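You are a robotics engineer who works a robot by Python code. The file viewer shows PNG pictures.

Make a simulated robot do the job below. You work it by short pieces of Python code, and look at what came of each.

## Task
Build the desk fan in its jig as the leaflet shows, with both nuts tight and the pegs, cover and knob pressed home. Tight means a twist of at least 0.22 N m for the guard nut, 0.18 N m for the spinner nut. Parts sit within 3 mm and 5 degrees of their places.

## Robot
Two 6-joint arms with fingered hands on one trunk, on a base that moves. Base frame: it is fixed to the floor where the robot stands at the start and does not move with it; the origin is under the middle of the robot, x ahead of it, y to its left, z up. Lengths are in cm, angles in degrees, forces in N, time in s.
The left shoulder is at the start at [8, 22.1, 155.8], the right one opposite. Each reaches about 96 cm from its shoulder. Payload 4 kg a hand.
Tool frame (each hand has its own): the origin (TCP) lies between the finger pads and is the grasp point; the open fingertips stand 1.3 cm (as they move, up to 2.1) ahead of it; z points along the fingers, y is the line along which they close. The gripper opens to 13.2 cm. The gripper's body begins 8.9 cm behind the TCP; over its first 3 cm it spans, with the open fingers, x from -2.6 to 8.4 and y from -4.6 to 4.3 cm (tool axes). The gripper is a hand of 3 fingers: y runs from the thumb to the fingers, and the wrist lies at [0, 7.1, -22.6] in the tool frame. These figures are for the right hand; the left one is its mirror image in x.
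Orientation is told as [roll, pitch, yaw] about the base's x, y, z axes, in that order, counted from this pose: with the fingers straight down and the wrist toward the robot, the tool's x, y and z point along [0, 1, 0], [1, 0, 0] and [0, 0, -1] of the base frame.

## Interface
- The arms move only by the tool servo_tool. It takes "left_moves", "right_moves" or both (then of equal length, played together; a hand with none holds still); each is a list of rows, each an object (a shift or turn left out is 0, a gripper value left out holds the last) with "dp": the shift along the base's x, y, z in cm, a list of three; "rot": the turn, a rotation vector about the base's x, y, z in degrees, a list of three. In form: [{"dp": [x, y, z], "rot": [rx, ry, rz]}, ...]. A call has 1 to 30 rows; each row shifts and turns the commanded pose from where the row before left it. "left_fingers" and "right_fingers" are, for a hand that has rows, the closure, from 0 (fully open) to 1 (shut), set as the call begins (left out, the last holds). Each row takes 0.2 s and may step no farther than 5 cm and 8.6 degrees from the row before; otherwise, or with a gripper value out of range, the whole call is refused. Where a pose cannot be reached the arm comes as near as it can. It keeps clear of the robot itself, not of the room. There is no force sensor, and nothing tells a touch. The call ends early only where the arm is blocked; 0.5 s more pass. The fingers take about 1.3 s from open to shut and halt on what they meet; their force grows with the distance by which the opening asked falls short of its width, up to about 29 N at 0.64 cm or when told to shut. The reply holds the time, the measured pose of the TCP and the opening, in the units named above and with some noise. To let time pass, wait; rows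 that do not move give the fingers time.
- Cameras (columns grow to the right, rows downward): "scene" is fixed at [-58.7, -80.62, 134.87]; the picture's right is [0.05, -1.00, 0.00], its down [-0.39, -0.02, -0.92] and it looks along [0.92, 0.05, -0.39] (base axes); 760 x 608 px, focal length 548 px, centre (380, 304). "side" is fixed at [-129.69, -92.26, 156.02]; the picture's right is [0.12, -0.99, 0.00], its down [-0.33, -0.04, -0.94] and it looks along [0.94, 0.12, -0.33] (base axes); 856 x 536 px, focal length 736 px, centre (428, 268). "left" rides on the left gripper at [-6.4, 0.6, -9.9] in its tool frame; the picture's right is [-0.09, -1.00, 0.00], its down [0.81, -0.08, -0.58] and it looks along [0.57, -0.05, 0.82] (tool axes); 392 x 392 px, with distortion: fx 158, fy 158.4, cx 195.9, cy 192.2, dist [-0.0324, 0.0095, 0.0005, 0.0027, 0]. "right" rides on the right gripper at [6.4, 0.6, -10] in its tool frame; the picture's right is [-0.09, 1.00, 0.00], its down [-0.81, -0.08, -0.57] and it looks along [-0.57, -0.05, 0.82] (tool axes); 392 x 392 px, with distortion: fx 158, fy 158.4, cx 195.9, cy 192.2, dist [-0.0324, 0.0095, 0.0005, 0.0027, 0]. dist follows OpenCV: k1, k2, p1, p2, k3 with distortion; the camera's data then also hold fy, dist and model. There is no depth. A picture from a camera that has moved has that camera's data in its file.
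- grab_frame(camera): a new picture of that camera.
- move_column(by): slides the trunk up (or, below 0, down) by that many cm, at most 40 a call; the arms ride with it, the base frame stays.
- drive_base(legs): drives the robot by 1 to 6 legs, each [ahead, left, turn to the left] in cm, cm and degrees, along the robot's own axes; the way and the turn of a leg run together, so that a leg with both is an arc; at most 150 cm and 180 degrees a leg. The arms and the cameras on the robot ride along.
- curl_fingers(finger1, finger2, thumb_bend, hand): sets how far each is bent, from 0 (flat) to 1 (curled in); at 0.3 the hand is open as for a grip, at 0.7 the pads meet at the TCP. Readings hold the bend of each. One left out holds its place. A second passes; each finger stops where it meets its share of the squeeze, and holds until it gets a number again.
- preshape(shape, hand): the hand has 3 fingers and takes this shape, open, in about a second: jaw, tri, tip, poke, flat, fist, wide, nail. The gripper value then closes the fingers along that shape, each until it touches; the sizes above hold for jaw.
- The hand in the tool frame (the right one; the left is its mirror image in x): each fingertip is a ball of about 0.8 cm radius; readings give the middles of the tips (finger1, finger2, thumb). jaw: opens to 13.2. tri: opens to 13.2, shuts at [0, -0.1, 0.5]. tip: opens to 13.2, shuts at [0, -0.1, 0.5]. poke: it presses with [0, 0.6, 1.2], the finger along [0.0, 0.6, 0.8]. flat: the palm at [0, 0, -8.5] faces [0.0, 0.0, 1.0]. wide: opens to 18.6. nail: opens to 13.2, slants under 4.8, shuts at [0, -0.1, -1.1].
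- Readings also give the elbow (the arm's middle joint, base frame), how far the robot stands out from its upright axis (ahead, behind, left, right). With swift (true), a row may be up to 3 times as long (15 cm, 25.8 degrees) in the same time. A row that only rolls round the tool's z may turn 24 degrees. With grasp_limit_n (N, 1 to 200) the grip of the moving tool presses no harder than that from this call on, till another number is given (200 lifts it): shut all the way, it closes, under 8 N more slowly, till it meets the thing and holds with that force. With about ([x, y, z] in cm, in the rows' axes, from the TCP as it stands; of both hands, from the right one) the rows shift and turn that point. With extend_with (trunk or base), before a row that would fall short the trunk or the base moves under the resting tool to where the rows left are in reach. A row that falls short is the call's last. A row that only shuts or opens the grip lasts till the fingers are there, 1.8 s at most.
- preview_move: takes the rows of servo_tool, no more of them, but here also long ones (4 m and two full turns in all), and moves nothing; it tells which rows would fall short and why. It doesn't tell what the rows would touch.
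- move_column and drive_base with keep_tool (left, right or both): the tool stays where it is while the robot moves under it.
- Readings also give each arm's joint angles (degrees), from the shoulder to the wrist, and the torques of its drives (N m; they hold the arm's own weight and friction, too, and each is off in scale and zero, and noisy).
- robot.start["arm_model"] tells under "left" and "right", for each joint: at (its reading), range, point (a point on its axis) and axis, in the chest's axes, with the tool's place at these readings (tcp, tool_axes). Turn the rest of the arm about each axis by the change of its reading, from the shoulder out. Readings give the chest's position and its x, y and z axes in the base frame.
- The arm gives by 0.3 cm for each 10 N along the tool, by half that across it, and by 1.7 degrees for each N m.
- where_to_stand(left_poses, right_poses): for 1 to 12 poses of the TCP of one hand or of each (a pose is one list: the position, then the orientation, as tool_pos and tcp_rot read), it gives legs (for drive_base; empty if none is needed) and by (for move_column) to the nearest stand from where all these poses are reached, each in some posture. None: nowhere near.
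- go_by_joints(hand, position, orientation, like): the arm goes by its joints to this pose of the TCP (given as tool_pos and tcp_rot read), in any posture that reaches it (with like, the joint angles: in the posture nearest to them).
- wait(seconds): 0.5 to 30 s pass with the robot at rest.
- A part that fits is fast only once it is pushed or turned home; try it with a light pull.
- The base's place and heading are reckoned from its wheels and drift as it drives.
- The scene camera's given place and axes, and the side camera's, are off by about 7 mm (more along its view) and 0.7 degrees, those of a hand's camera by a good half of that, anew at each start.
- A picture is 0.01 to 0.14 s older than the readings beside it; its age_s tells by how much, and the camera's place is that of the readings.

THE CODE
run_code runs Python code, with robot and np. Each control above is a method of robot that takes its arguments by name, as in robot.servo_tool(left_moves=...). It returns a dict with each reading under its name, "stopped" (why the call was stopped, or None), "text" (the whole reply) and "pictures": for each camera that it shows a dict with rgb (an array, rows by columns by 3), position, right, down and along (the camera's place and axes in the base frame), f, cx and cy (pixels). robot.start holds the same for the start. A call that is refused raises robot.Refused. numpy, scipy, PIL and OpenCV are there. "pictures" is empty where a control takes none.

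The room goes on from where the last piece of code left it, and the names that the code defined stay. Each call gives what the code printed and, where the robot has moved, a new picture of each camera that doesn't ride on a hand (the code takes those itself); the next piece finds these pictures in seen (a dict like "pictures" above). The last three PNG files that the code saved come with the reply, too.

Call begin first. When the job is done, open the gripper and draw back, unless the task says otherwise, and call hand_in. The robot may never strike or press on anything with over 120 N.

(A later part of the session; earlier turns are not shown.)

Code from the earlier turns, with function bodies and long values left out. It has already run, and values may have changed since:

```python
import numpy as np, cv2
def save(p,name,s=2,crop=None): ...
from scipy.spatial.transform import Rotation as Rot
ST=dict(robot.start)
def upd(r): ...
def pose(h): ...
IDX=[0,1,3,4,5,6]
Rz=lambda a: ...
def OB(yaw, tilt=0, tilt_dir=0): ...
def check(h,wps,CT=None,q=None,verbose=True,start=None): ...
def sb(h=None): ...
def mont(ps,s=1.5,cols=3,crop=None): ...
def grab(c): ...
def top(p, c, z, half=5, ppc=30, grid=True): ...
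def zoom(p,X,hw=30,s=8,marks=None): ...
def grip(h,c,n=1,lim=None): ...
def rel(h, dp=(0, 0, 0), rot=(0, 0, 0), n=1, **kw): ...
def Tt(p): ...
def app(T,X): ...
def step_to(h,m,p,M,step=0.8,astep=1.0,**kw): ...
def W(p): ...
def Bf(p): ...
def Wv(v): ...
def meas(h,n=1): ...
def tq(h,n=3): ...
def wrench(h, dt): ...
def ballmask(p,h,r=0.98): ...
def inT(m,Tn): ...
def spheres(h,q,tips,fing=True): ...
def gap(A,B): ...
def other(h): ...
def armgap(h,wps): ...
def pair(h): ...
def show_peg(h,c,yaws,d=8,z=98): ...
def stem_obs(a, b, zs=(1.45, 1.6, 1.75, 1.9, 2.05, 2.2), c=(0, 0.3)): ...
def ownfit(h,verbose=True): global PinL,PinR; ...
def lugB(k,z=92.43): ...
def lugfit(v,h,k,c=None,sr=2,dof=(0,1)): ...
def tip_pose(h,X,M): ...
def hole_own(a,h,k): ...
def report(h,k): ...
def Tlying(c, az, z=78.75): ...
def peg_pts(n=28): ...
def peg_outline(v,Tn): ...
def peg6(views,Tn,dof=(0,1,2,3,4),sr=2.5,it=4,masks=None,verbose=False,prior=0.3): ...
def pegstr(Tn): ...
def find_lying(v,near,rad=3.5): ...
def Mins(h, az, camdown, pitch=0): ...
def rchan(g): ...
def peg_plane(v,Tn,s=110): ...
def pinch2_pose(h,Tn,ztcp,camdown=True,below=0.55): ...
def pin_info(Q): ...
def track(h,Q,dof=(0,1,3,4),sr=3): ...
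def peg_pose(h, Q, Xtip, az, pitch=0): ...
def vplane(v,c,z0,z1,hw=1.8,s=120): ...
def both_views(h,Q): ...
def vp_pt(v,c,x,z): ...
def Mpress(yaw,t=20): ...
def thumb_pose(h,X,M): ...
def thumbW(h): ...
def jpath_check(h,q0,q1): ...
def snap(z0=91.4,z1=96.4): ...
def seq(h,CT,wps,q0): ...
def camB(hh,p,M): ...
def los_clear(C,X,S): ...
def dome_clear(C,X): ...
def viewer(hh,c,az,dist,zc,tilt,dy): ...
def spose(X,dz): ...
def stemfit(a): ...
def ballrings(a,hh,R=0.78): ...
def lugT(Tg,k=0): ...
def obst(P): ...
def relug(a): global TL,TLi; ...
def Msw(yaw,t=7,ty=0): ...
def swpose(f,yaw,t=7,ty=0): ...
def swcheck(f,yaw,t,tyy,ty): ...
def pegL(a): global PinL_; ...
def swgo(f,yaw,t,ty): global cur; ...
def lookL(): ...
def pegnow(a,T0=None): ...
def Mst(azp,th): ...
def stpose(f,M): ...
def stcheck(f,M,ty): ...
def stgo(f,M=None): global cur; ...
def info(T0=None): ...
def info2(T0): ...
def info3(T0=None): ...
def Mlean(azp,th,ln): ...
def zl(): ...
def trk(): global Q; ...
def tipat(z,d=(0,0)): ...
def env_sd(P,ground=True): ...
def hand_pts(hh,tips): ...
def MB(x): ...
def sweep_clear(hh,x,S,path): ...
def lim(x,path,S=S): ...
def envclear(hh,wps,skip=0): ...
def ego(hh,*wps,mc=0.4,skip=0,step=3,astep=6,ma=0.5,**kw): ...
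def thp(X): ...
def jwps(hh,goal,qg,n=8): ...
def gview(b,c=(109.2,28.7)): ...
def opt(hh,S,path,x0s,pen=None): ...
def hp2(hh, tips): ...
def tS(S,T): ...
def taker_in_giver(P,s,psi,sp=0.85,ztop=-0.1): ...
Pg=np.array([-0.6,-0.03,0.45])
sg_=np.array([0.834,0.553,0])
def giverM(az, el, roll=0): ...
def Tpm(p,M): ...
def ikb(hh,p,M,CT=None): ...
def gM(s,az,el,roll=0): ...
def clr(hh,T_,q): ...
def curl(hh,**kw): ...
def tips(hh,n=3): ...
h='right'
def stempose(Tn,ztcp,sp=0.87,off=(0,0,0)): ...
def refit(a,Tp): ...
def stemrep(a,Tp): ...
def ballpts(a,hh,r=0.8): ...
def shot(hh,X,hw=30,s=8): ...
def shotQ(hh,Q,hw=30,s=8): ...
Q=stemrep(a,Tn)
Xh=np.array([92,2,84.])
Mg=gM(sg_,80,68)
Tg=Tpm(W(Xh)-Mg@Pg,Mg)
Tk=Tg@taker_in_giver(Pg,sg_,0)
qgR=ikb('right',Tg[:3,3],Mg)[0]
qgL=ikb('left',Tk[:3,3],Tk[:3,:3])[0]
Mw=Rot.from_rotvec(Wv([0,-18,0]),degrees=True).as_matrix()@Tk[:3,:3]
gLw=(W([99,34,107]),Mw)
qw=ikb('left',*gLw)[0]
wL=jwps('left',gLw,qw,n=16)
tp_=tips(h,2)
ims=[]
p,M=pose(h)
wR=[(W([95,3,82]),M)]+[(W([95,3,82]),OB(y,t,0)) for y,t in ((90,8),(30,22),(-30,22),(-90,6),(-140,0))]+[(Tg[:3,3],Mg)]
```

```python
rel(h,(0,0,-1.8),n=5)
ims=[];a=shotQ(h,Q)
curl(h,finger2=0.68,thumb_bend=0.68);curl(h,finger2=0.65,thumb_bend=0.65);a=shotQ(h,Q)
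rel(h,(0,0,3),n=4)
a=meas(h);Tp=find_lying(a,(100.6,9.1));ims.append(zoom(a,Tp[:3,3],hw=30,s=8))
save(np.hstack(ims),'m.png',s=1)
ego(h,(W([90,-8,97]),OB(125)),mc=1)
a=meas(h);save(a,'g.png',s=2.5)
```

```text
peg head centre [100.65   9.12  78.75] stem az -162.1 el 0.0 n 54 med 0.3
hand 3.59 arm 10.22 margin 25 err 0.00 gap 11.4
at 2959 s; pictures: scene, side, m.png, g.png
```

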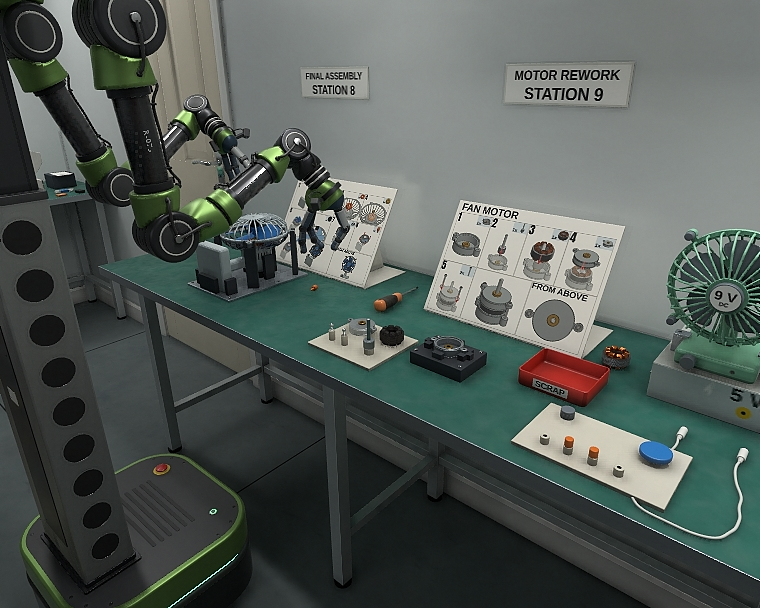

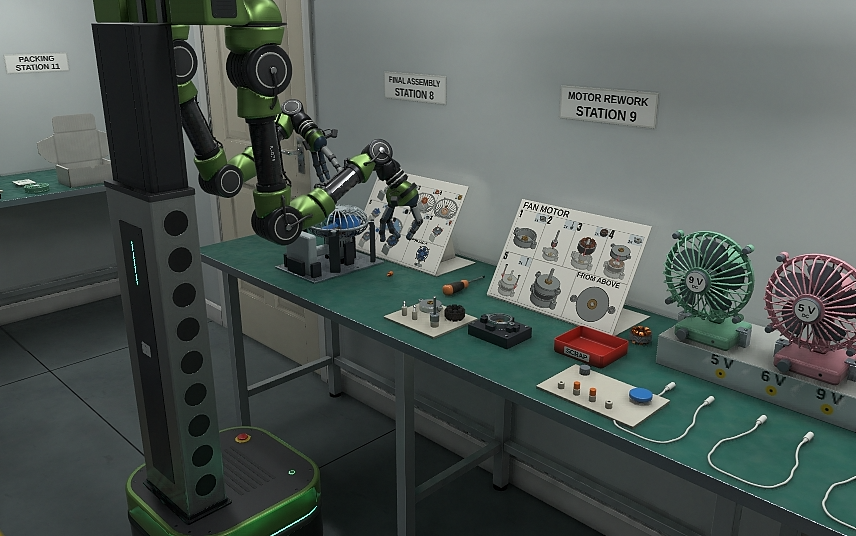

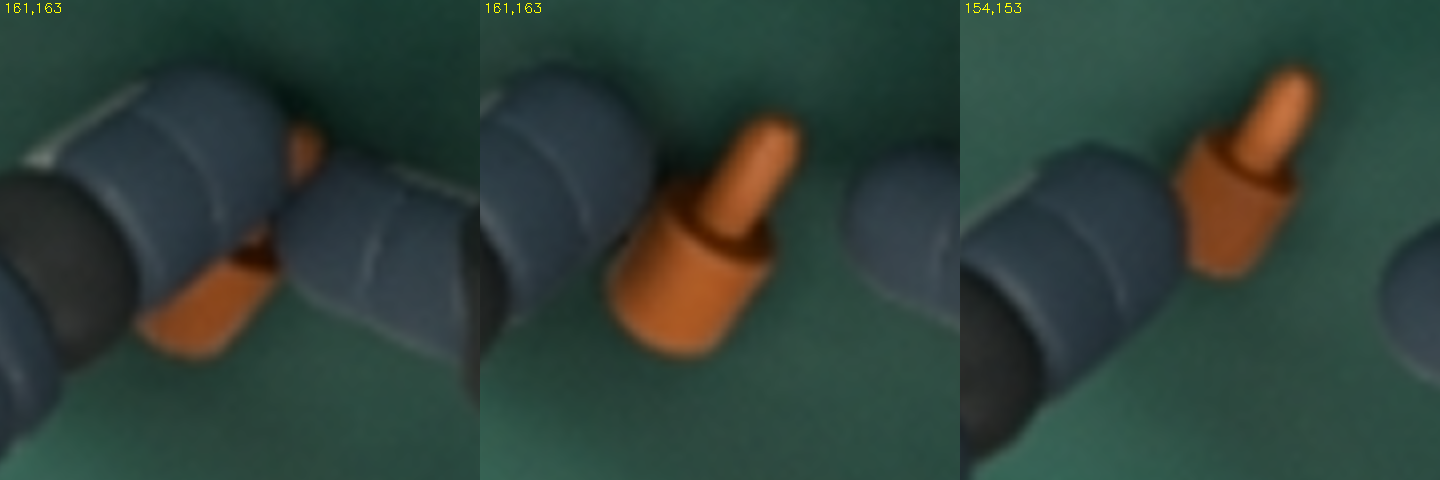

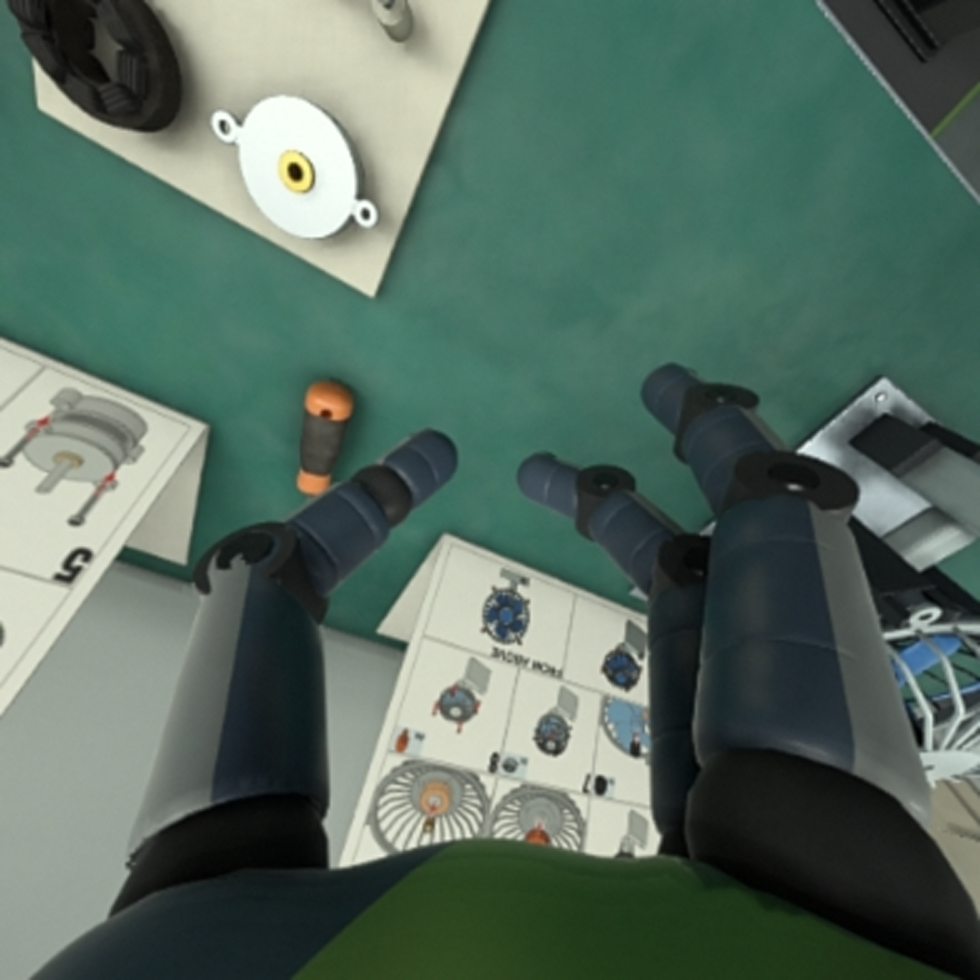

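```python
def ray(v,uv):
    if 'h' in v:
        K=np.array([[158,0,195.9],[0,158.4,192.2],[0,0,1.]]);x=cv2.undistortPoints(np.array([[uv]],float),K,np.array([-0.0324,0.0095,0.0005,0.0027,0]))[0,0]
    else: x=(np.array(uv)-[v['cx'],v['cy']])/v['f']
    d=x[0]*np.array(v['right'])+x[1]*np.array(v['down'])+np.array(v['along']);return np.array(v['position']),d/np.linalg.norm(d)
def onz(v,uv,z):
    o,d=ray(v,uv);return Bf(o+d*(W([0,0,z])[2]-o[2])/d[2]).round(1)
for nm,uv,z in(('card far-left',(375,297),78.3),('card far-right',(38,106),78.3),('card left edge',(490,0),78.3),('cover',(297,170),81),('stator',(100,50),80),('screw',(398,30),78.3),('sd handle',(330,385),79.3),('sd neck',(313,490),79.3),('leaflet2 foot',(208,425),78.3)):
    print(nm,onz(a,np.array(uv)/2.5,z))
ego(h,(W([87,-17,99]),OB(125)),mc=1)
a2=meas(h);save(np.hstack([cv2.resize(a2['rgb'],(784,784)),cv2.resize(top(a2,(83,-20),78.3,12,30),(784,784))]),'g.png',s=1)
save(seen['scene'],'m.png',s=6,crop=(300,305,425,375))
```

```text
card far-left [ 92.9 -15.1  78.3]
card far-right [ 92.6 -34.4  78.3]
card left edge [ 77.5 -14.9  78.3]
cover [ 88.2 -20.5  81. ]
stator [ 88.3 -30.2  80. ]
screw [ 80.5 -18.4  78.3]
sd handle [ 99.9 -15.8  79.3]
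sd neck [110.2 -14.4  79.3]
leaflet2 foot [108.7 -23.9  78.3]
hand 17.22 arm 26.73 margin 20 err 0.00 gap 29.3
at 2961 s; pictures: scene, side, g.png, m.png
```

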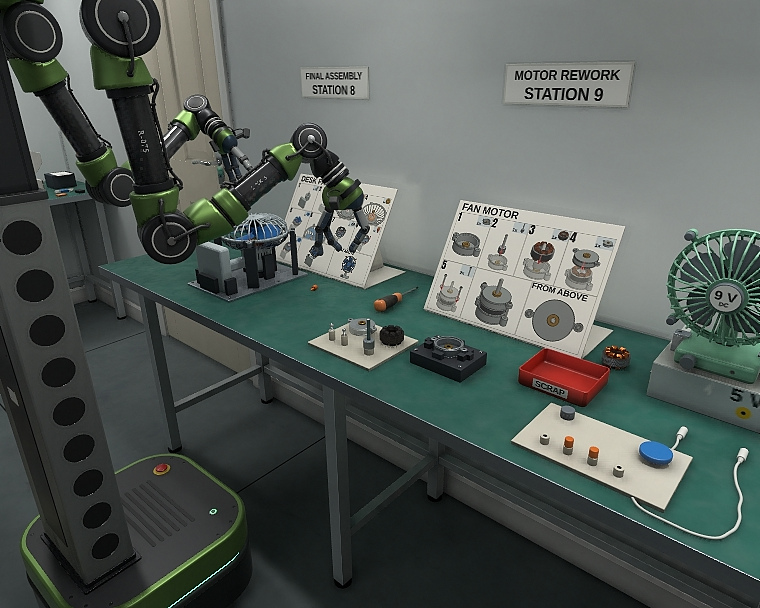

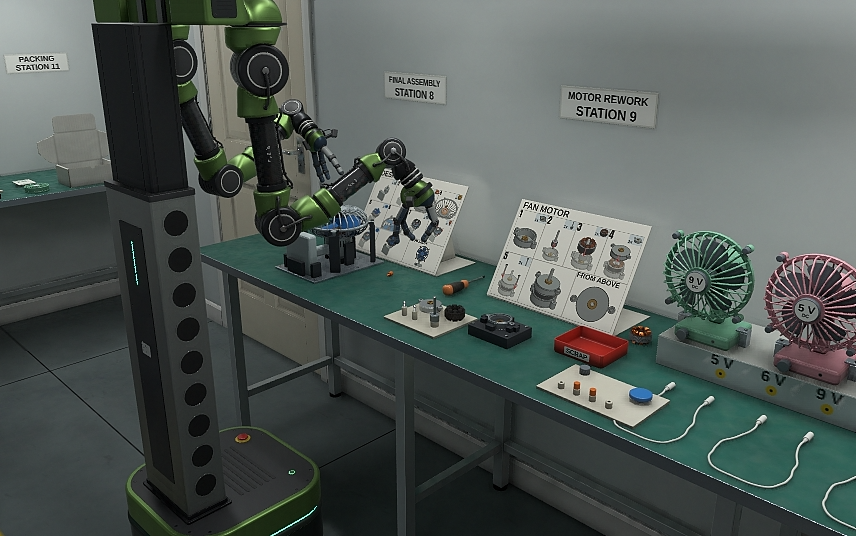

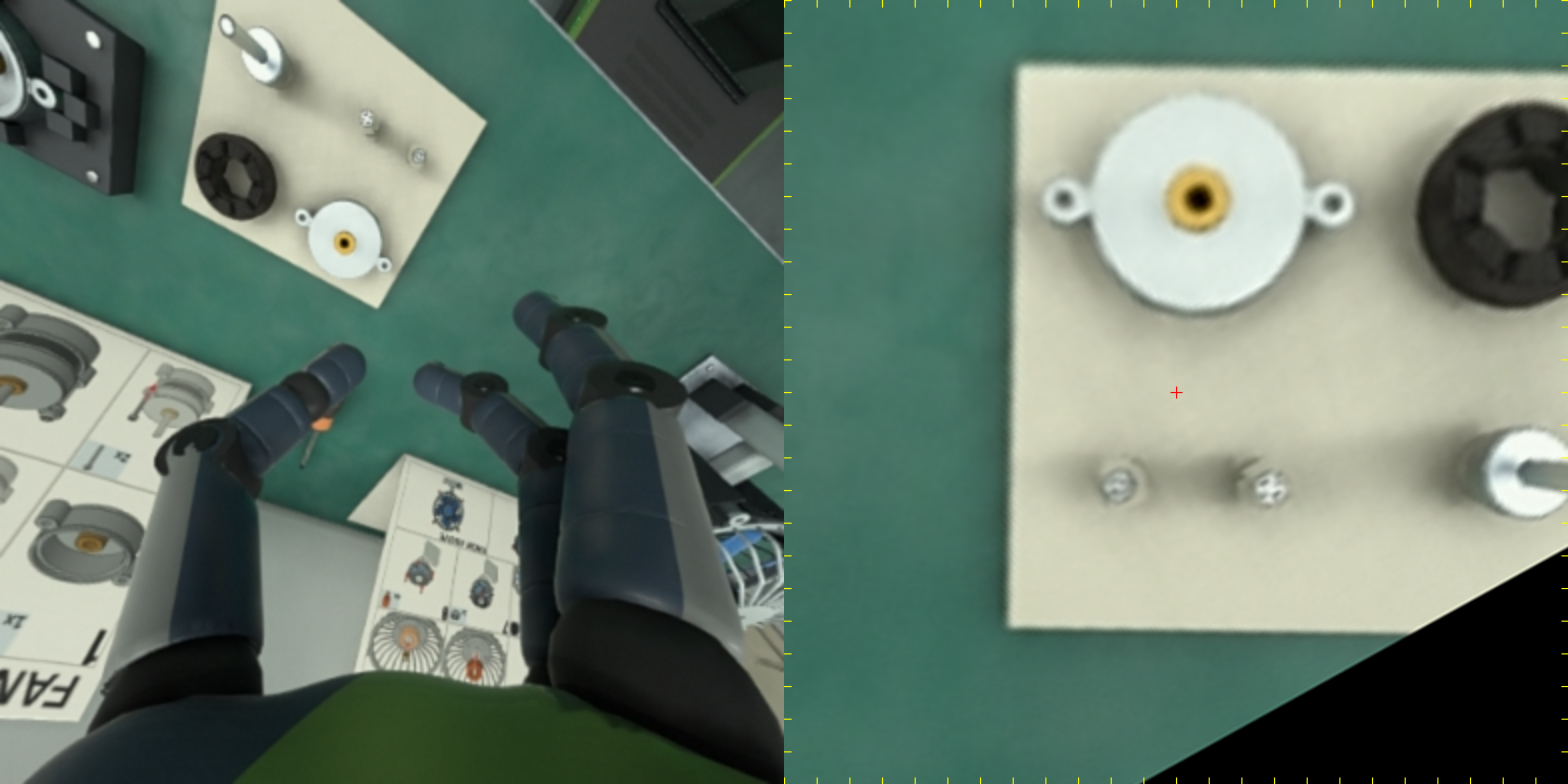

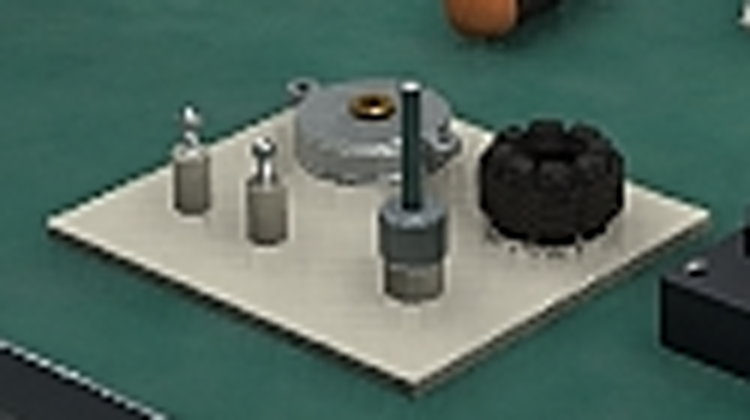

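```python
_env0=env_sd
def env_sd(P,ground=True):
    dd=_env0(P,ground)
    def box(L,lo,hi): q=np.maximum(np.array(lo)-L,L-np.array(hi));return np.linalg.norm(np.maximum(q,0),axis=1)+np.minimum(q.max(1),0)
    for lo,hi in(([84.5,-34,78],[92.5,-15.5,82]),([79,-24,78],[82,-17,84]),([78.5,-32,78],[82.5,-27.5,88]),([98.5,-17.5,78],[120,-12.5,81]),([78,-55,78],[95,-36,84])): dd=np.minimum(dd,box(P,lo,hi))
    return dd
# peg frame: origin head top, z from stem to head.  in-tool peg poses
def pegQ(P,s,below):
    s=s/np.linalg.norm(s);z=-s;y=np.array([0,0,1.]);y=y-z*(y@z);y/=np.linalg.norm(y);Q=np.eye(4);Q[:3,:3]=np.c_[np.cross(y,z),y,z];Q[:3,3]=P-below*s;return Q
def RzT(a): T=np.eye(4);T[:3,:3]=Rz(a);return T
QA=pegQ(np.array([0.6,-0.03,0.7]),np.array([0.912,-0.41,0]),0.5)
SA=hp2('left',[[-1.2,4,0.5],[1.2,1.3,0.5],[0,-1.38,0.4]])
for lean in (0,15,30):
    pa=np.array([-0.553,0.834,0]);s2=Rot.from_rotvec(pa*lean,degrees=True).apply(sg_)
    if s2[2]>0: s2=Rot.from_rotvec(-pa*lean,degrees=True).apply(sg_)
    QB=pegQ(Pg,s2,1.29+0.85);out=[]
    for ang in range(-180,181,20):
        T_=QA@RzT(ang)@np.linalg.inv(QB)
        out.append((ang,round(float(min(gap(SA,tS(hp2('right',[[1.2,4,0.5],[-1.2,0.88+o,0.5],[0,-0.93-o,0.4]]),T_)) for o in (0,0.5))),2)))
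    print(lean,out)
```

```text
0 [(-180, -0.21), (-160, -0.37), (-140, -0.43), (-120, -0.57), (-100, -0.8), (-80, -1.6), (-60, -1.63), (-40, -1.65), (-20, -3.15), (0, -4.78), (20, -2.59), (40, -0.73), (60, -0.59), (80, -0.43), (100, 0.06), (120, 0.08), (140, 0.09), (160, -0.04), (180, -0.21)]
15 [(-180, -0.18), (-160, -0.2), (-140, -0.19), (-120, -0.17), (-100, -0.15), (-80, -0.37), (-60, -0.21), (-40, -0.19), (-20, -0.84), (0, -2.47), (20, -1.23), (40, 0.01), (60, 0.29), (80, 0.61), (100, 0.44), (120, 0.27), (140, 0.14), (160, 0.02), (180, -0.18)]
30 [(-180, -0.12), (-160, -0.17), (-140, -0.03), (-120, 0.06), (-100, 0.27), (-80, 0.45), (-60, 0.02), (-40, -0.23), (-20, -0.34), (0, -1.35), (20, -0.33), (40, 0.16), (60, 0.37), (80, 0.6), (100, 0.57), (120, 0.31), (140, 0.13), (160, 0.01), (180, -0.12)]
at 2961 s; pictures: none, as the robot has not moved
```

```python
pa=np.array([-0.553,0.834,0]);s2=Rot.from_rotvec(pa*10,degrees=True).apply(sg_);print(s2)
if s2[2]>0: s2=Rot.from_rotvec(-pa*10,degrees=True).apply(sg_)
QB=pegQ(Pg,s2,1.29+0.85)
SB=hp2('right',[[1.2,4,0.5],[-1.2,0.88,0.5],[0,-0.93,0.4]])
print([(ang,round(float(gap(SA,tS(SB,QA@RzT(ang)@np.linalg.inv(QB)))),2)) for ang in (70,80,90,100,110)])
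print([(psi,round(float(gap(SB,tS(hp2('left',[[-1.2,1.3,0.5],[1.2,1.3,0.5],[0,-1.06,0.4]]),taker_in_giver(Pg,s2,psi,ztop=-0.05)))),2)) for psi in (-15,-5,0,5,15,240,255)])
def pegW(X,az,roll):
    # horizontal peg, stem to azimuth az, its y (the holder's z) down, then rolled about its axis
    s=Wv([np.cos(np.radians(az)),np.sin(np.radians(az)),0]);T=np.eye(4);T[:3,2]=-s;T[:3,1]=[0,0,-1];T[:3,0]=np.cross(T[:3,1],T[:3,2]);T[:3,3]=W(X);return T@RzT(roll)
for X in ([95,2,83],[95,-1,83],[98,0,83]):
  for az in (170,185):
    for roll in (-35,-45):
        Tw=pegW(X,az,roll);TA_=Tw@np.linalg.inv(QA);TB_=Tw@RzT(88)@np.linalg.inv(QB)
        qa,ea,ma=ikb('left',TA_[:3,3],TA_[:3,:3]);qb,eb,mb=ikb('right',TB_[:3,3],TB_[:3,:3])
        print(X,az,roll,'A',qa[IDX].round(0),round(ea,1),round(ma),round(clr('left',TA_,qa),1),'B',qb[IDX].round(0),round(eb,1),round(mb),round(clr('right',TB_,qb),1),round(gap(spheres('left',qa,ST['left_fingertips'])[:-36],spheres('right',qb,ST['left_fingertips'])[:-36]),1))
for Xh in ([92,2,85],[92,4,86],[95,3,86],[89,3,86]):
  for az in (65,80):
    for el in (58,66):
        Mg=gM(s2,az,el);Tg=Tpm(W(Xh)-Mg@Pg,Mg);Tk=Tg@taker_in_giver(Pg,s2,0)
        qr,er,mr=ikb('right',Tg[:3,3],Mg);ql,el_,ml=ikb('left',Tk[:3,3],Tk[:3,:3])
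        print(Xh,az,el,'G',qr[IDX].round(0),round(er,1),round(mr),'T',ql[IDX].round(0),round(el_,1),round(ml),round(clr('right',Tg,qr),1),round(clr('left',Tk,ql),1))
```

```text
[ 0.821  0.545 -0.174]
[(70, 0.35), (80, 0.36), (90, 0.43), (100, 0.34), (110, 0.27)]
[(-15, 0.05), (-5, 0.15), (0, 0.19), (5, 0.18), (15, 0.12), (240, 0.01), (255, 0.14)]
[95, 2, 83] 170 -35 A [-27.  39.  25.  75. -81.  51.] 0.0 23 -1.0 B [  20.   -8.   95.   21.  -61. -122.] 0.0 50 3.0 9.2
[95, 2, 83] 170 -45 A [-25.  42.  12.  84. -85.  37.] 1.1 10 -4.6 B [  14.  -10.  100.    7.  -62. -115.] 0.0 47 3.2 9.1
[95, 2, 83] 185 -35 A [-29.  24.  50.  78. -69.  65.] 0.0 46 -2.0 B [  22.   -2.   88.   27.  -68. -140.] 0.0 32 3.0 9.2
[95, 2, 83] 185 -45 A [-26.  25.  43.  89. -72.  52.] 0.0 41 -6.1 B [  17.   -4.   95.   16.  -66. -135.] 0.0 37 3.2 9.2
[95, -1, 83] 170 -35 A [-30.  45.  12.  78. -77.  45.] 0.6 10 1.1 B [  25.   -7.   93.   23.  -63. -127.] 0.0 45 3.0 9.3
[95, -1, 83] 170 -45 A [-28.  43.  12.  85. -82.  38.] 1.9 10 -2.6 B [  19.   -8.   99.   10.  -63. -121.] 0.0 48 3.2 9.1
[95, -1, 83] 185 -35 A [-32.  28.  44.  79. -66.  63.] 0.0 42 0.0 B [  26.    0.   86.   29.  -70. -144.] 0.0 28 3.0 9.2
[95, -1, 83] 185 -45 A [-29.  29.  36.  91. -70.  49.] 0.0 34 -4.1 B [  22.   -3.   93.   18.  -67. -140.] 0.0 32 3.2 9.2
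[98, 0, 83] 170 -35 A [-28.  46.  12.  76. -78.  45.] 2.0 10 1.1 B [  21.   -3.   90.   21.  -62. -124.] 0.0 48 3.0 9.3
[98, 0, 83] 170 -45 A [-26.  44.  12.  84. -82.  39.] 3.3 10 -2.5 B [  16.   -4.   95.    8.  -62. -117.] 0.0 52 3.2 9.1
[98, 0, 83] 185 -35 A [-29.  34.  34.  80. -67.  58.] 0.0 32 -0.7 B [  23.    4.   82.   28.  -68. -141.] 0.0 31 3.0 9.2
[98, 0, 83] 185 -45 A [-27.  41.  12.  94. -72.  37.] 0.0 10 -4.7 B [  19.    1.   89.   17.  -66. -137.] 0.0 35 3.2 9.2
[92, 2, 85] 65 58 G [ 34.  -7.  77.  96. -67. 118.] 0.0 48 T [-27.  31.  42.  78. -84.  74.] 0.0 31 1.7 0.1
[92, 2, 85] 65 66 G [ 35.  -4.  68. 105. -72. 114.] 0.0 43 T [-30.  29.  50.  70. -82.  82.] 0.0 33 -0.6 3.0
[92, 2, 85] 80 58 G [ 33.   3.  67.  91. -81. 118.] 0.0 34 T [-28.  20.  61.  80. -70.  84.] 0.0 45 1.8 -0.7
[92, 2, 85] 80 66 G [ 34.   7.  56.  98. -85. 114.] 0.0 30 T [-31.  20.  65.  69. -69.  93.] 0.0 46 -0.9 2.7
[92, 4, 86] 65 58 G [ 30.  -9.  81.  97. -64. 119.] 0.0 51 T [-25.  28.  49.  77. -87.  78.] 0.0 28 3.8 0.2
[92, 4, 86] 65 66 G [ 32.  -6.  73. 106. -69. 115.] 0.0 46 T [-28.  27.  56.  69. -85.  84.] 0.0 30 0.9 3.2
[92, 4, 86] 80 58 G [ 31.   1.  72.  92. -78. 120.] 0.0 37 T [-26.  17.  66.  78. -73.  87.] 0.0 42 3.3 -0.2
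[92, 4, 86] 80 66 G [ 32.   4.  62.  99. -82. 117.] 0.0 33 T [-29.  18.  70.  69. -72.  95.] 0.0 43 0.1 2.8
[95, 3, 86] 65 58 G [ 29.  -4.  77.  97. -63. 119.] 0.0 52 T [-25.  37.  33.  78. -86.  71.] 0.0 29 3.1 1.2
[95, 3, 86] 65 66 G [ 30.  -2.  68. 106. -68. 114.] 0.0 47 T [-27.  34.  44.  70. -84.  80.] 0.0 31 0.3 3.8
[95, 3, 86] 80 58 G [ 30.   6.  65.  92. -77. 119.] 0.0 38 T [-26.  24.  57.  79. -73.  84.] 0.0 42 3.6 -0.1
[95, 3, 86] 80 66 G [ 30.   9.  55. 100. -81. 115.] 0.0 34 T [-28.  24.  61.  70. -71.  91.] 0.0 44 1.2 3.0
[89, 3, 86] 65 58 G [ 35. -12.  84.  95. -68. 120.] 0.0 47 T [-28.  23.  57.  78. -85.  81.] 0.0 30 3.1 0.3
[89, 3, 86] 65 66 G [ 37.  -9.  76. 103. -73. 116.] 0.0 42 T [-30.  22.  63.  69. -84.  88.] 0.0 31 1.5 3.5
[89, 3, 86] 80 58 G [ 35.  -3.  75.  91. -82. 121.] 0.0 33 T [-29.  14.  71.  78. -71.  89.] 0.0 44 3.0 0.3
[89, 3, 86] 80 66 G [ 36.   0.  66.  97. -86. 118.] 0.0 29 T [-31.  14.  75.  68. -70.  97.] 0.0 45 0.1 3.6
at 2961 s; pictures: none, as the robot has not moved
```

```python
Tw1=pegW([95,-2,83.5],185,-25);TA_=Tw1@np.linalg.inv(QA);TB_=Tw1@RzT(88)@np.linalg.inv(QB)
for hh,T_ in(('left',TA_),('right',TB_)):
    q,e,m=ikb(hh,T_[:3,3],T_[:3,:3]);print(hh,q[IDX].round(0),round(e,1),round(m),round(clr(hh,T_,q),1))
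grip('right',0.7,n=1,lim=200);grip('left',0.7,n=1)
gR=(TB_[:3,3]-TB_[:3,:3]@[0,0,8]+[0,0,3],TB_[:3,:3]);print(Bf(gR[0]))
ego('right',(W([90,-12,96]),Rot.from_matrix([pose('right')[1],gR[1]]).mean().as_matrix()),gR,mc=1.5,ma=3)
h='left'
curl(h,finger1=0.58,finger2=0.63,thumb_bend=0.63);print(tips(h))
ego(h,(W([99,14,103]),OB(83,12,0)),pinch2_pose(h,Tp,92,camdown=False,below=0.5),pinch2_pose(h,Tp,83,camdown=False,below=0.5),mc=1.0,ma=2)
a=meas(h);Tp=refit(a,Tp)
save(zoom(a,Tp[:3,3],hw=50,s=8,marks=np.vstack([ballpts(a,h),app(Tp,peg_outline(a,Tp)[:,:3])])),'m.png',s=1)
```

```text
left [-35.  30.  46.  67. -64.  76.] 0.0 44 4.0
right [  31.    4.   78.   38.  -74. -148.] 0.0 24 1.7
[91.55  -9.804 89.964]
hand 4.90 arm 8.14 margin 22 err 0.00 gap 37.7
[[-1.2   2.92  0.51]
 [ 1.22  1.96  0.48]
 [ 0.01 -2.14  0.35]]
hand 3.55 arm 6.23 margin 8 err 0.00 gap 14.0
peg head centre [100.76   8.99  78.85] stem az -162.8 el 0.0 n 60 med 0.15
at 2977 s; pictures: scene, side, m.png
```

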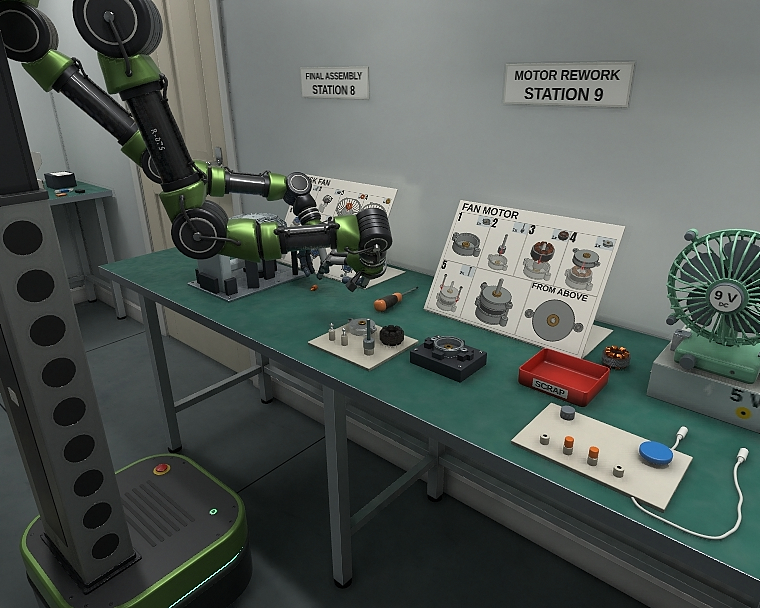

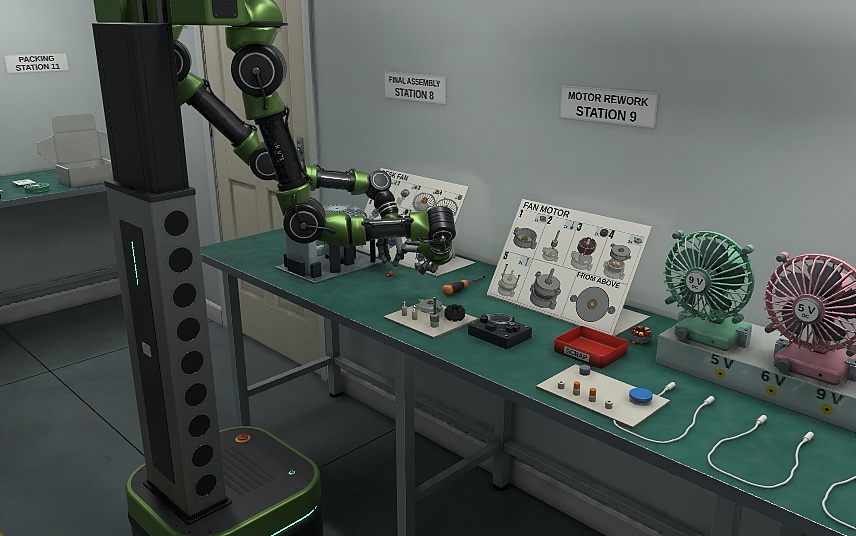

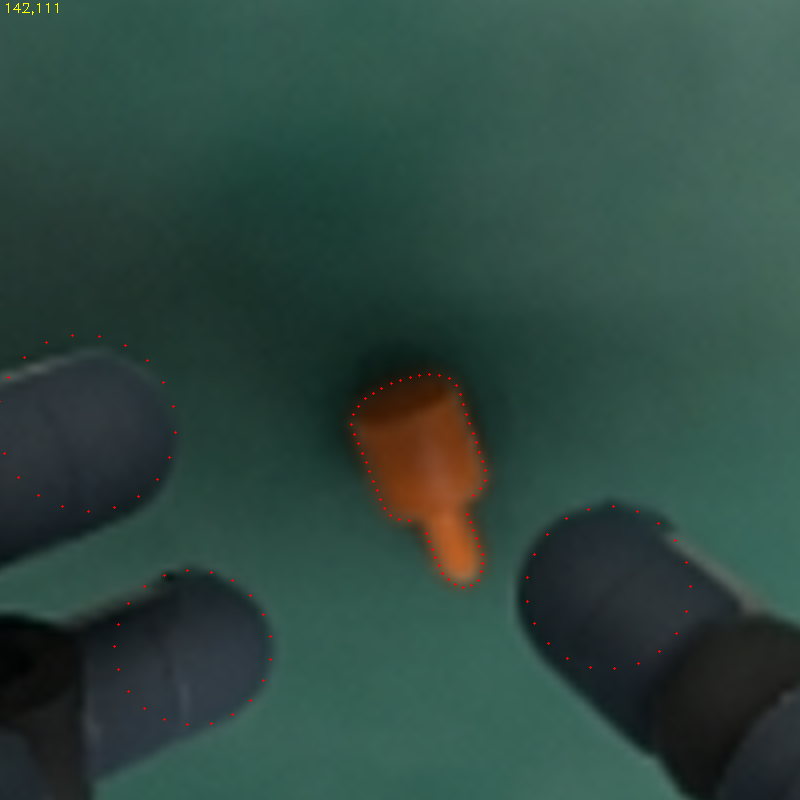

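```python
upd(robot.servo_tool(left_moves=[{'dp':[0,0,0]}],grasp_limit_n=3))
def headrep(a,Tp,below=0.5):
    Q=inT(a,Tp);X=app(Q,np.array([[0,0,-below]]))[0];print('head pinch pt in tool',X.round(2),'dir',-Q[:3,2].round(2),'tcp z',Bf(a['tp'])[2].round(2));return Q
step_to(h,a,*pinch2_pose(h,Tp,80.4,camdown=False,below=0.5))
a=meas(h);Tp=refit(a,Tp);headrep(a,Tp)
step_to(h,a,*pinch2_pose(h,Tp,79.85,camdown=False,below=0.5))
curl(h,finger2=0.65,thumb_bend=0.65)
t0=tq(h,3)
for i in range(8):
    rel(h,(0,0,-0.08),n=1);w_=wrench(h,tq(h,2)-t0);a=grab(h);print(w_,Bf(a['tp']).round(2))
    if w_[2]>0.8: break
Tp=refit(a,Tp);headrep(a,Tp)
save(zoom(a,Tp[:3,3],hw=40,s=10,marks=np.vstack([ballpts(a,h),app(Tp,peg_outline(a,Tp)[:,:3])])),'m.png',s=1)
```

```text
peg head centre [100.77   8.92  78.85] stem az -163.3 el 0.0 n 59 med 0.18
head pinch pt in tool [ 0.63 -0.14  1.7 ] dir [ 0.91 -0.4  -0.02] tcp z 80.55
[-0.23  0.69  0.89 -0.04] [101.51   8.88  79.8 ]
peg head centre [100.78   8.92  78.85] stem az -163.6 el 0.0 n 53 med 0.16
head pinch pt in tool [ 0.61 -0.03  0.94] dir [ 0.91 -0.41 -0.01] tcp z 79.8
at 2985 s; pictures: scene, side, m.png
```

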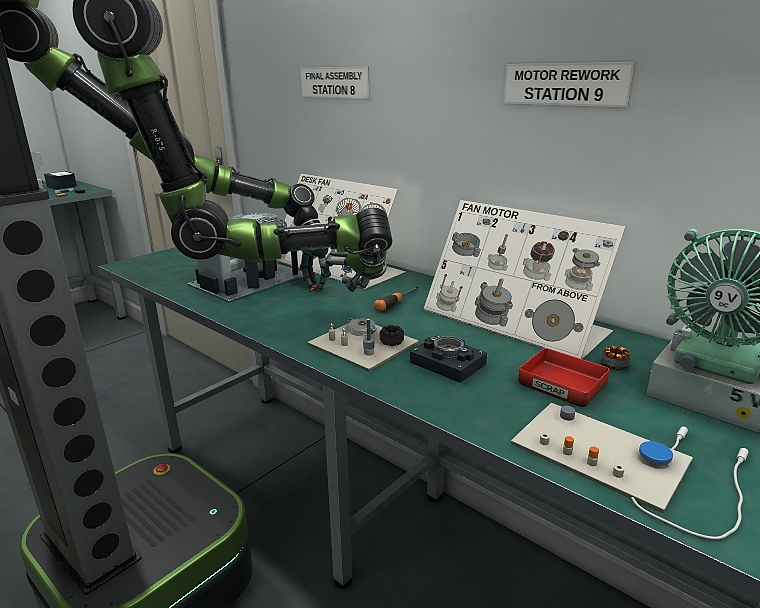

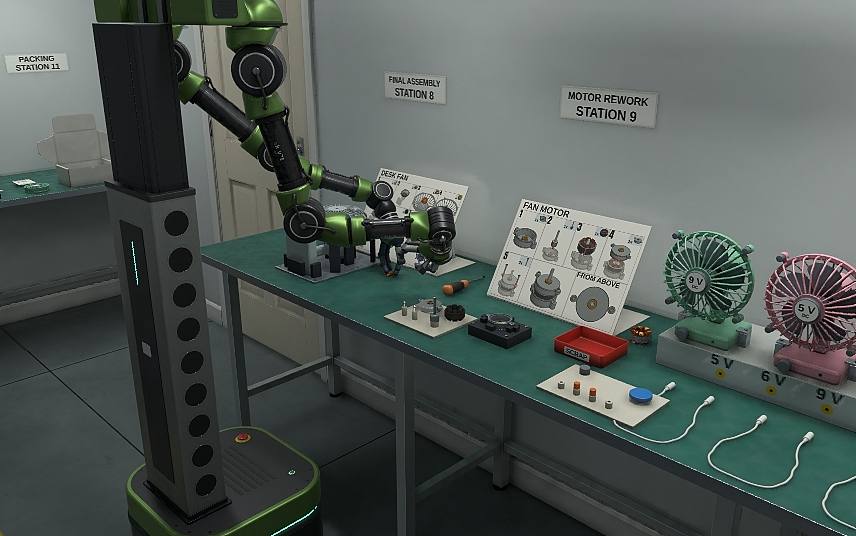

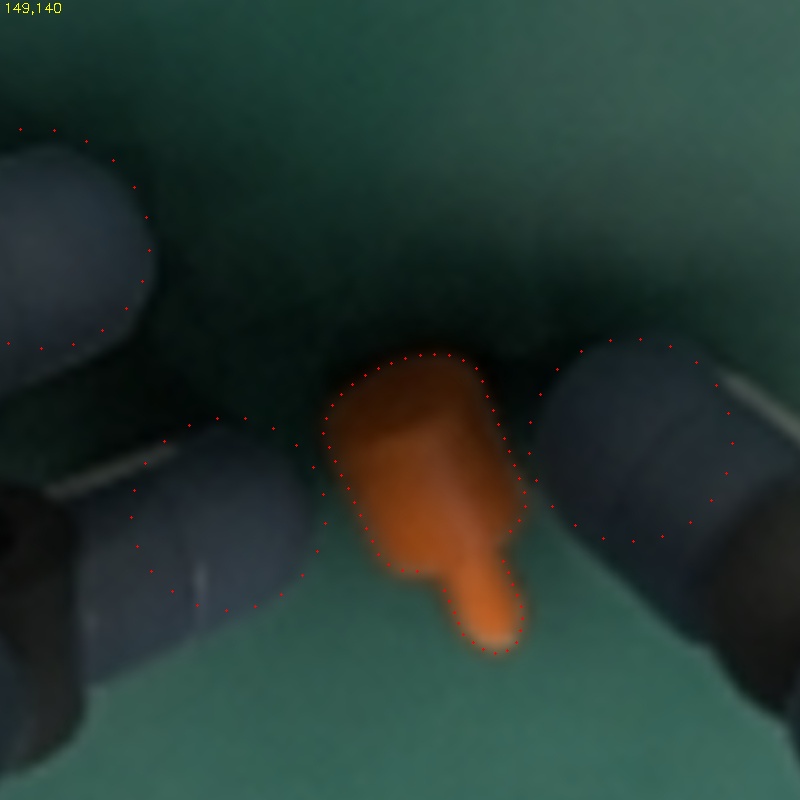

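```python
for i in range(7):
    rel(h,(0,0,-0.08),n=1);w_=wrench(h,tq(h,2)-t0);a=grab(h);print(w_,Bf(a['tp']).round(2))
    if w_[2]>1.8: break
rel(h,(0,0,0.06),n=1);a=meas(h)
Tp=refit(a,Tp);headrep(a,Tp)
ims=[];Xz=app(Tp,np.array([[0,0,-1.0]]))[0]
for f2,tb in((0.664,0.664),(0.69,0.69)):
    curl(h,finger2=f2,thumb_bend=tb);tp_=tips(h,2);print(tp_[1],tp_[2],np.linalg.norm(tp_[1]-tp_[2]).round(2),ST[h+'_bend']);a=shot(h,Xz)
Tn=peg6([a],Tp,dof=(0,2,4),sr=3,masks=[ballmask(a,h,0.85)],verbose=True);Q=headrep(a,Tn)
rel(h,(0,0,0.8),n=4)
a=shotQ(h,Q);tp_=tips(h,2);print(tp_[1],tp_[2],np.linalg.norm(tp_[1]-tp_[2]).round(2))
upd(robot.wait(seconds=5));a=shotQ(h,Q)
save(mont(ims,s=1,cols=4),'m.png',s=1)
```

```text
[-0.1   0.11 -0.33 -0.01] [101.49   9.02  79.65]
[-0.21  0.33  0.08  0.09] [101.47   8.94  79.61]
[-0.16  0.29 -0.1   0.02] [101.44   8.96  79.52]
[-0.15  0.15 -0.23 -0.01] [101.43   8.96  79.52]
[-0.14 -0.1   1.3  -0.04] [101.58   8.92  79.36]
[-0.69 -0.59  4.99  0.04] [101.56   8.81  79.4 ]
peg head centre [100.83   8.97  78.85] stem az -163.5 el 0.0 n 50 med 0.14
head pinch pt in tool [0.62 0.06 0.57] dir [ 0.91 -0.42 -0.01] tcp z 79.42
[1.15 1.53 0.5 ] [-0.01 -1.49  0.4 ] 3.24 [0.57, 0.66, 0.66]
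[1.17 1.23 0.61] [ 0.03 -1.42  0.36] 2.9 [0.57, 0.67, 0.67]
peg head centre [100.77   8.77  78.85] stem az -163.6 el 0.0 n 38 med 0.09
head pinch pt in tool [ 0.58 -0.18  0.58] dir [ 0.91 -0.41 -0.01] tcp z 79.43
[1.22 0.98 0.63] [ 0.07 -1.51  0.53] 2.74
at 3009 s; pictures: scene, side, m.png
```

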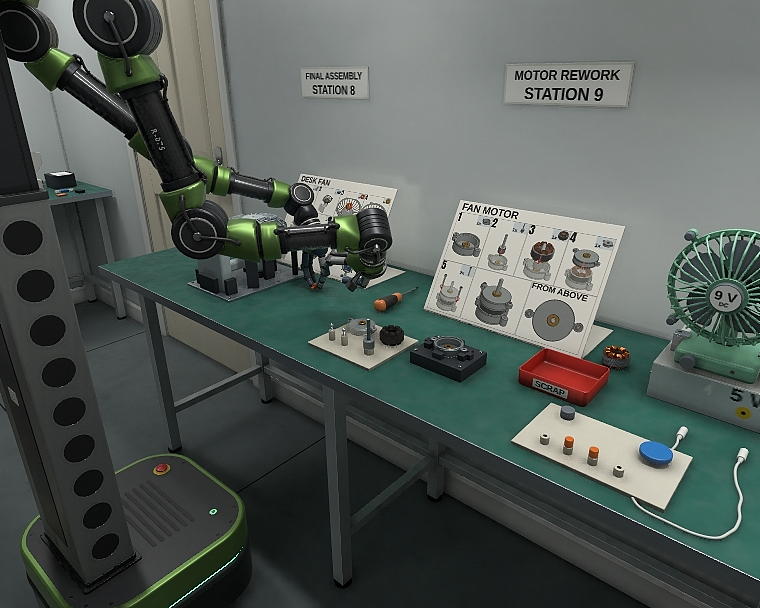

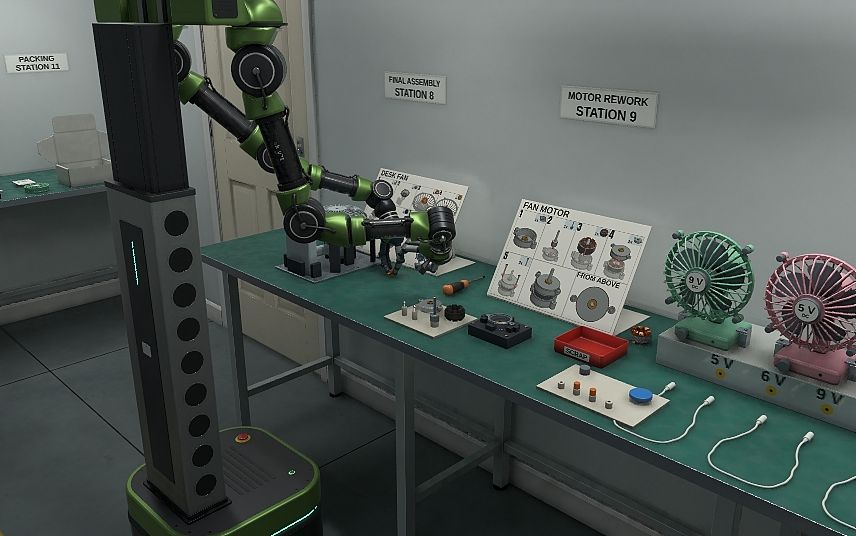

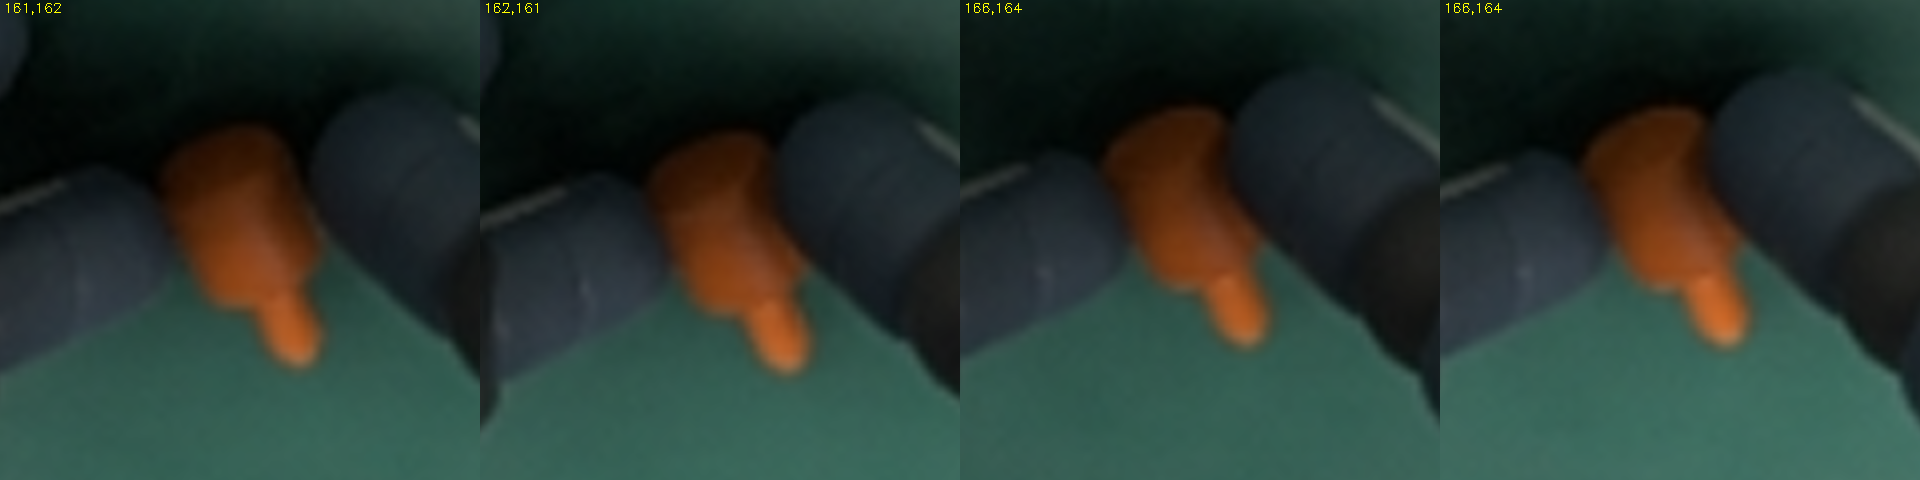

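```python
p,M=pose('left')
curl('right',finger1=0.55,finger2=0.655,thumb_bend=0.655)
upd(robot.servo_tool(right_moves=[{'dp':[0,0,0]}],grasp_limit_n=3))
pB=Bf(TA_[:3,3])
ego('left',(W([pB[0],pB[1]+2,80.8]),M),(TA_[:3,3],TA_[:3,:3]),mc=0.3,ma=1,step=1.5,astep=4)
a,b=pair('left')
Tn=peg6([a],Tt(a)@Q,dof=(0,2,4),sr=3,masks=[ballmask(a,'left',0.85)],verbose=True);Q=inT(a,Tn)
def both(a,b,Tn,hw=30,s=10):
    Xz=app(Tn,np.array([[0,0,-1.3]]))[0]
    return np.hstack([zoom(v,Xz,hw=hw,s=s,marks=np.vstack([app(Tn,peg_outline(v,Tn)[:,:3])])) for v in (a,b)])
save(both(a,b,Tn),'m.png',s=1);save(b,'g.png',s=2);print(tips('right'),tips('left'))
```

```text
hand 0.45 arm 4.76 margin 30 err 0.00 gap 3.4
peg head centre [94.29 -2.15 83.94] stem az -170.4 el 3.3 n 36 med 0.19
[[ 1.2   3.23  0.46]
 [-1.14  1.75  0.52]
 [-0.04 -1.7   0.34]] [[-1.2   2.92  0.51]
 [ 1.22  0.98  0.63]
 [ 0.07 -1.51  0.53]]
at 3018 s; pictures: scene, side, m.png, g.png
```

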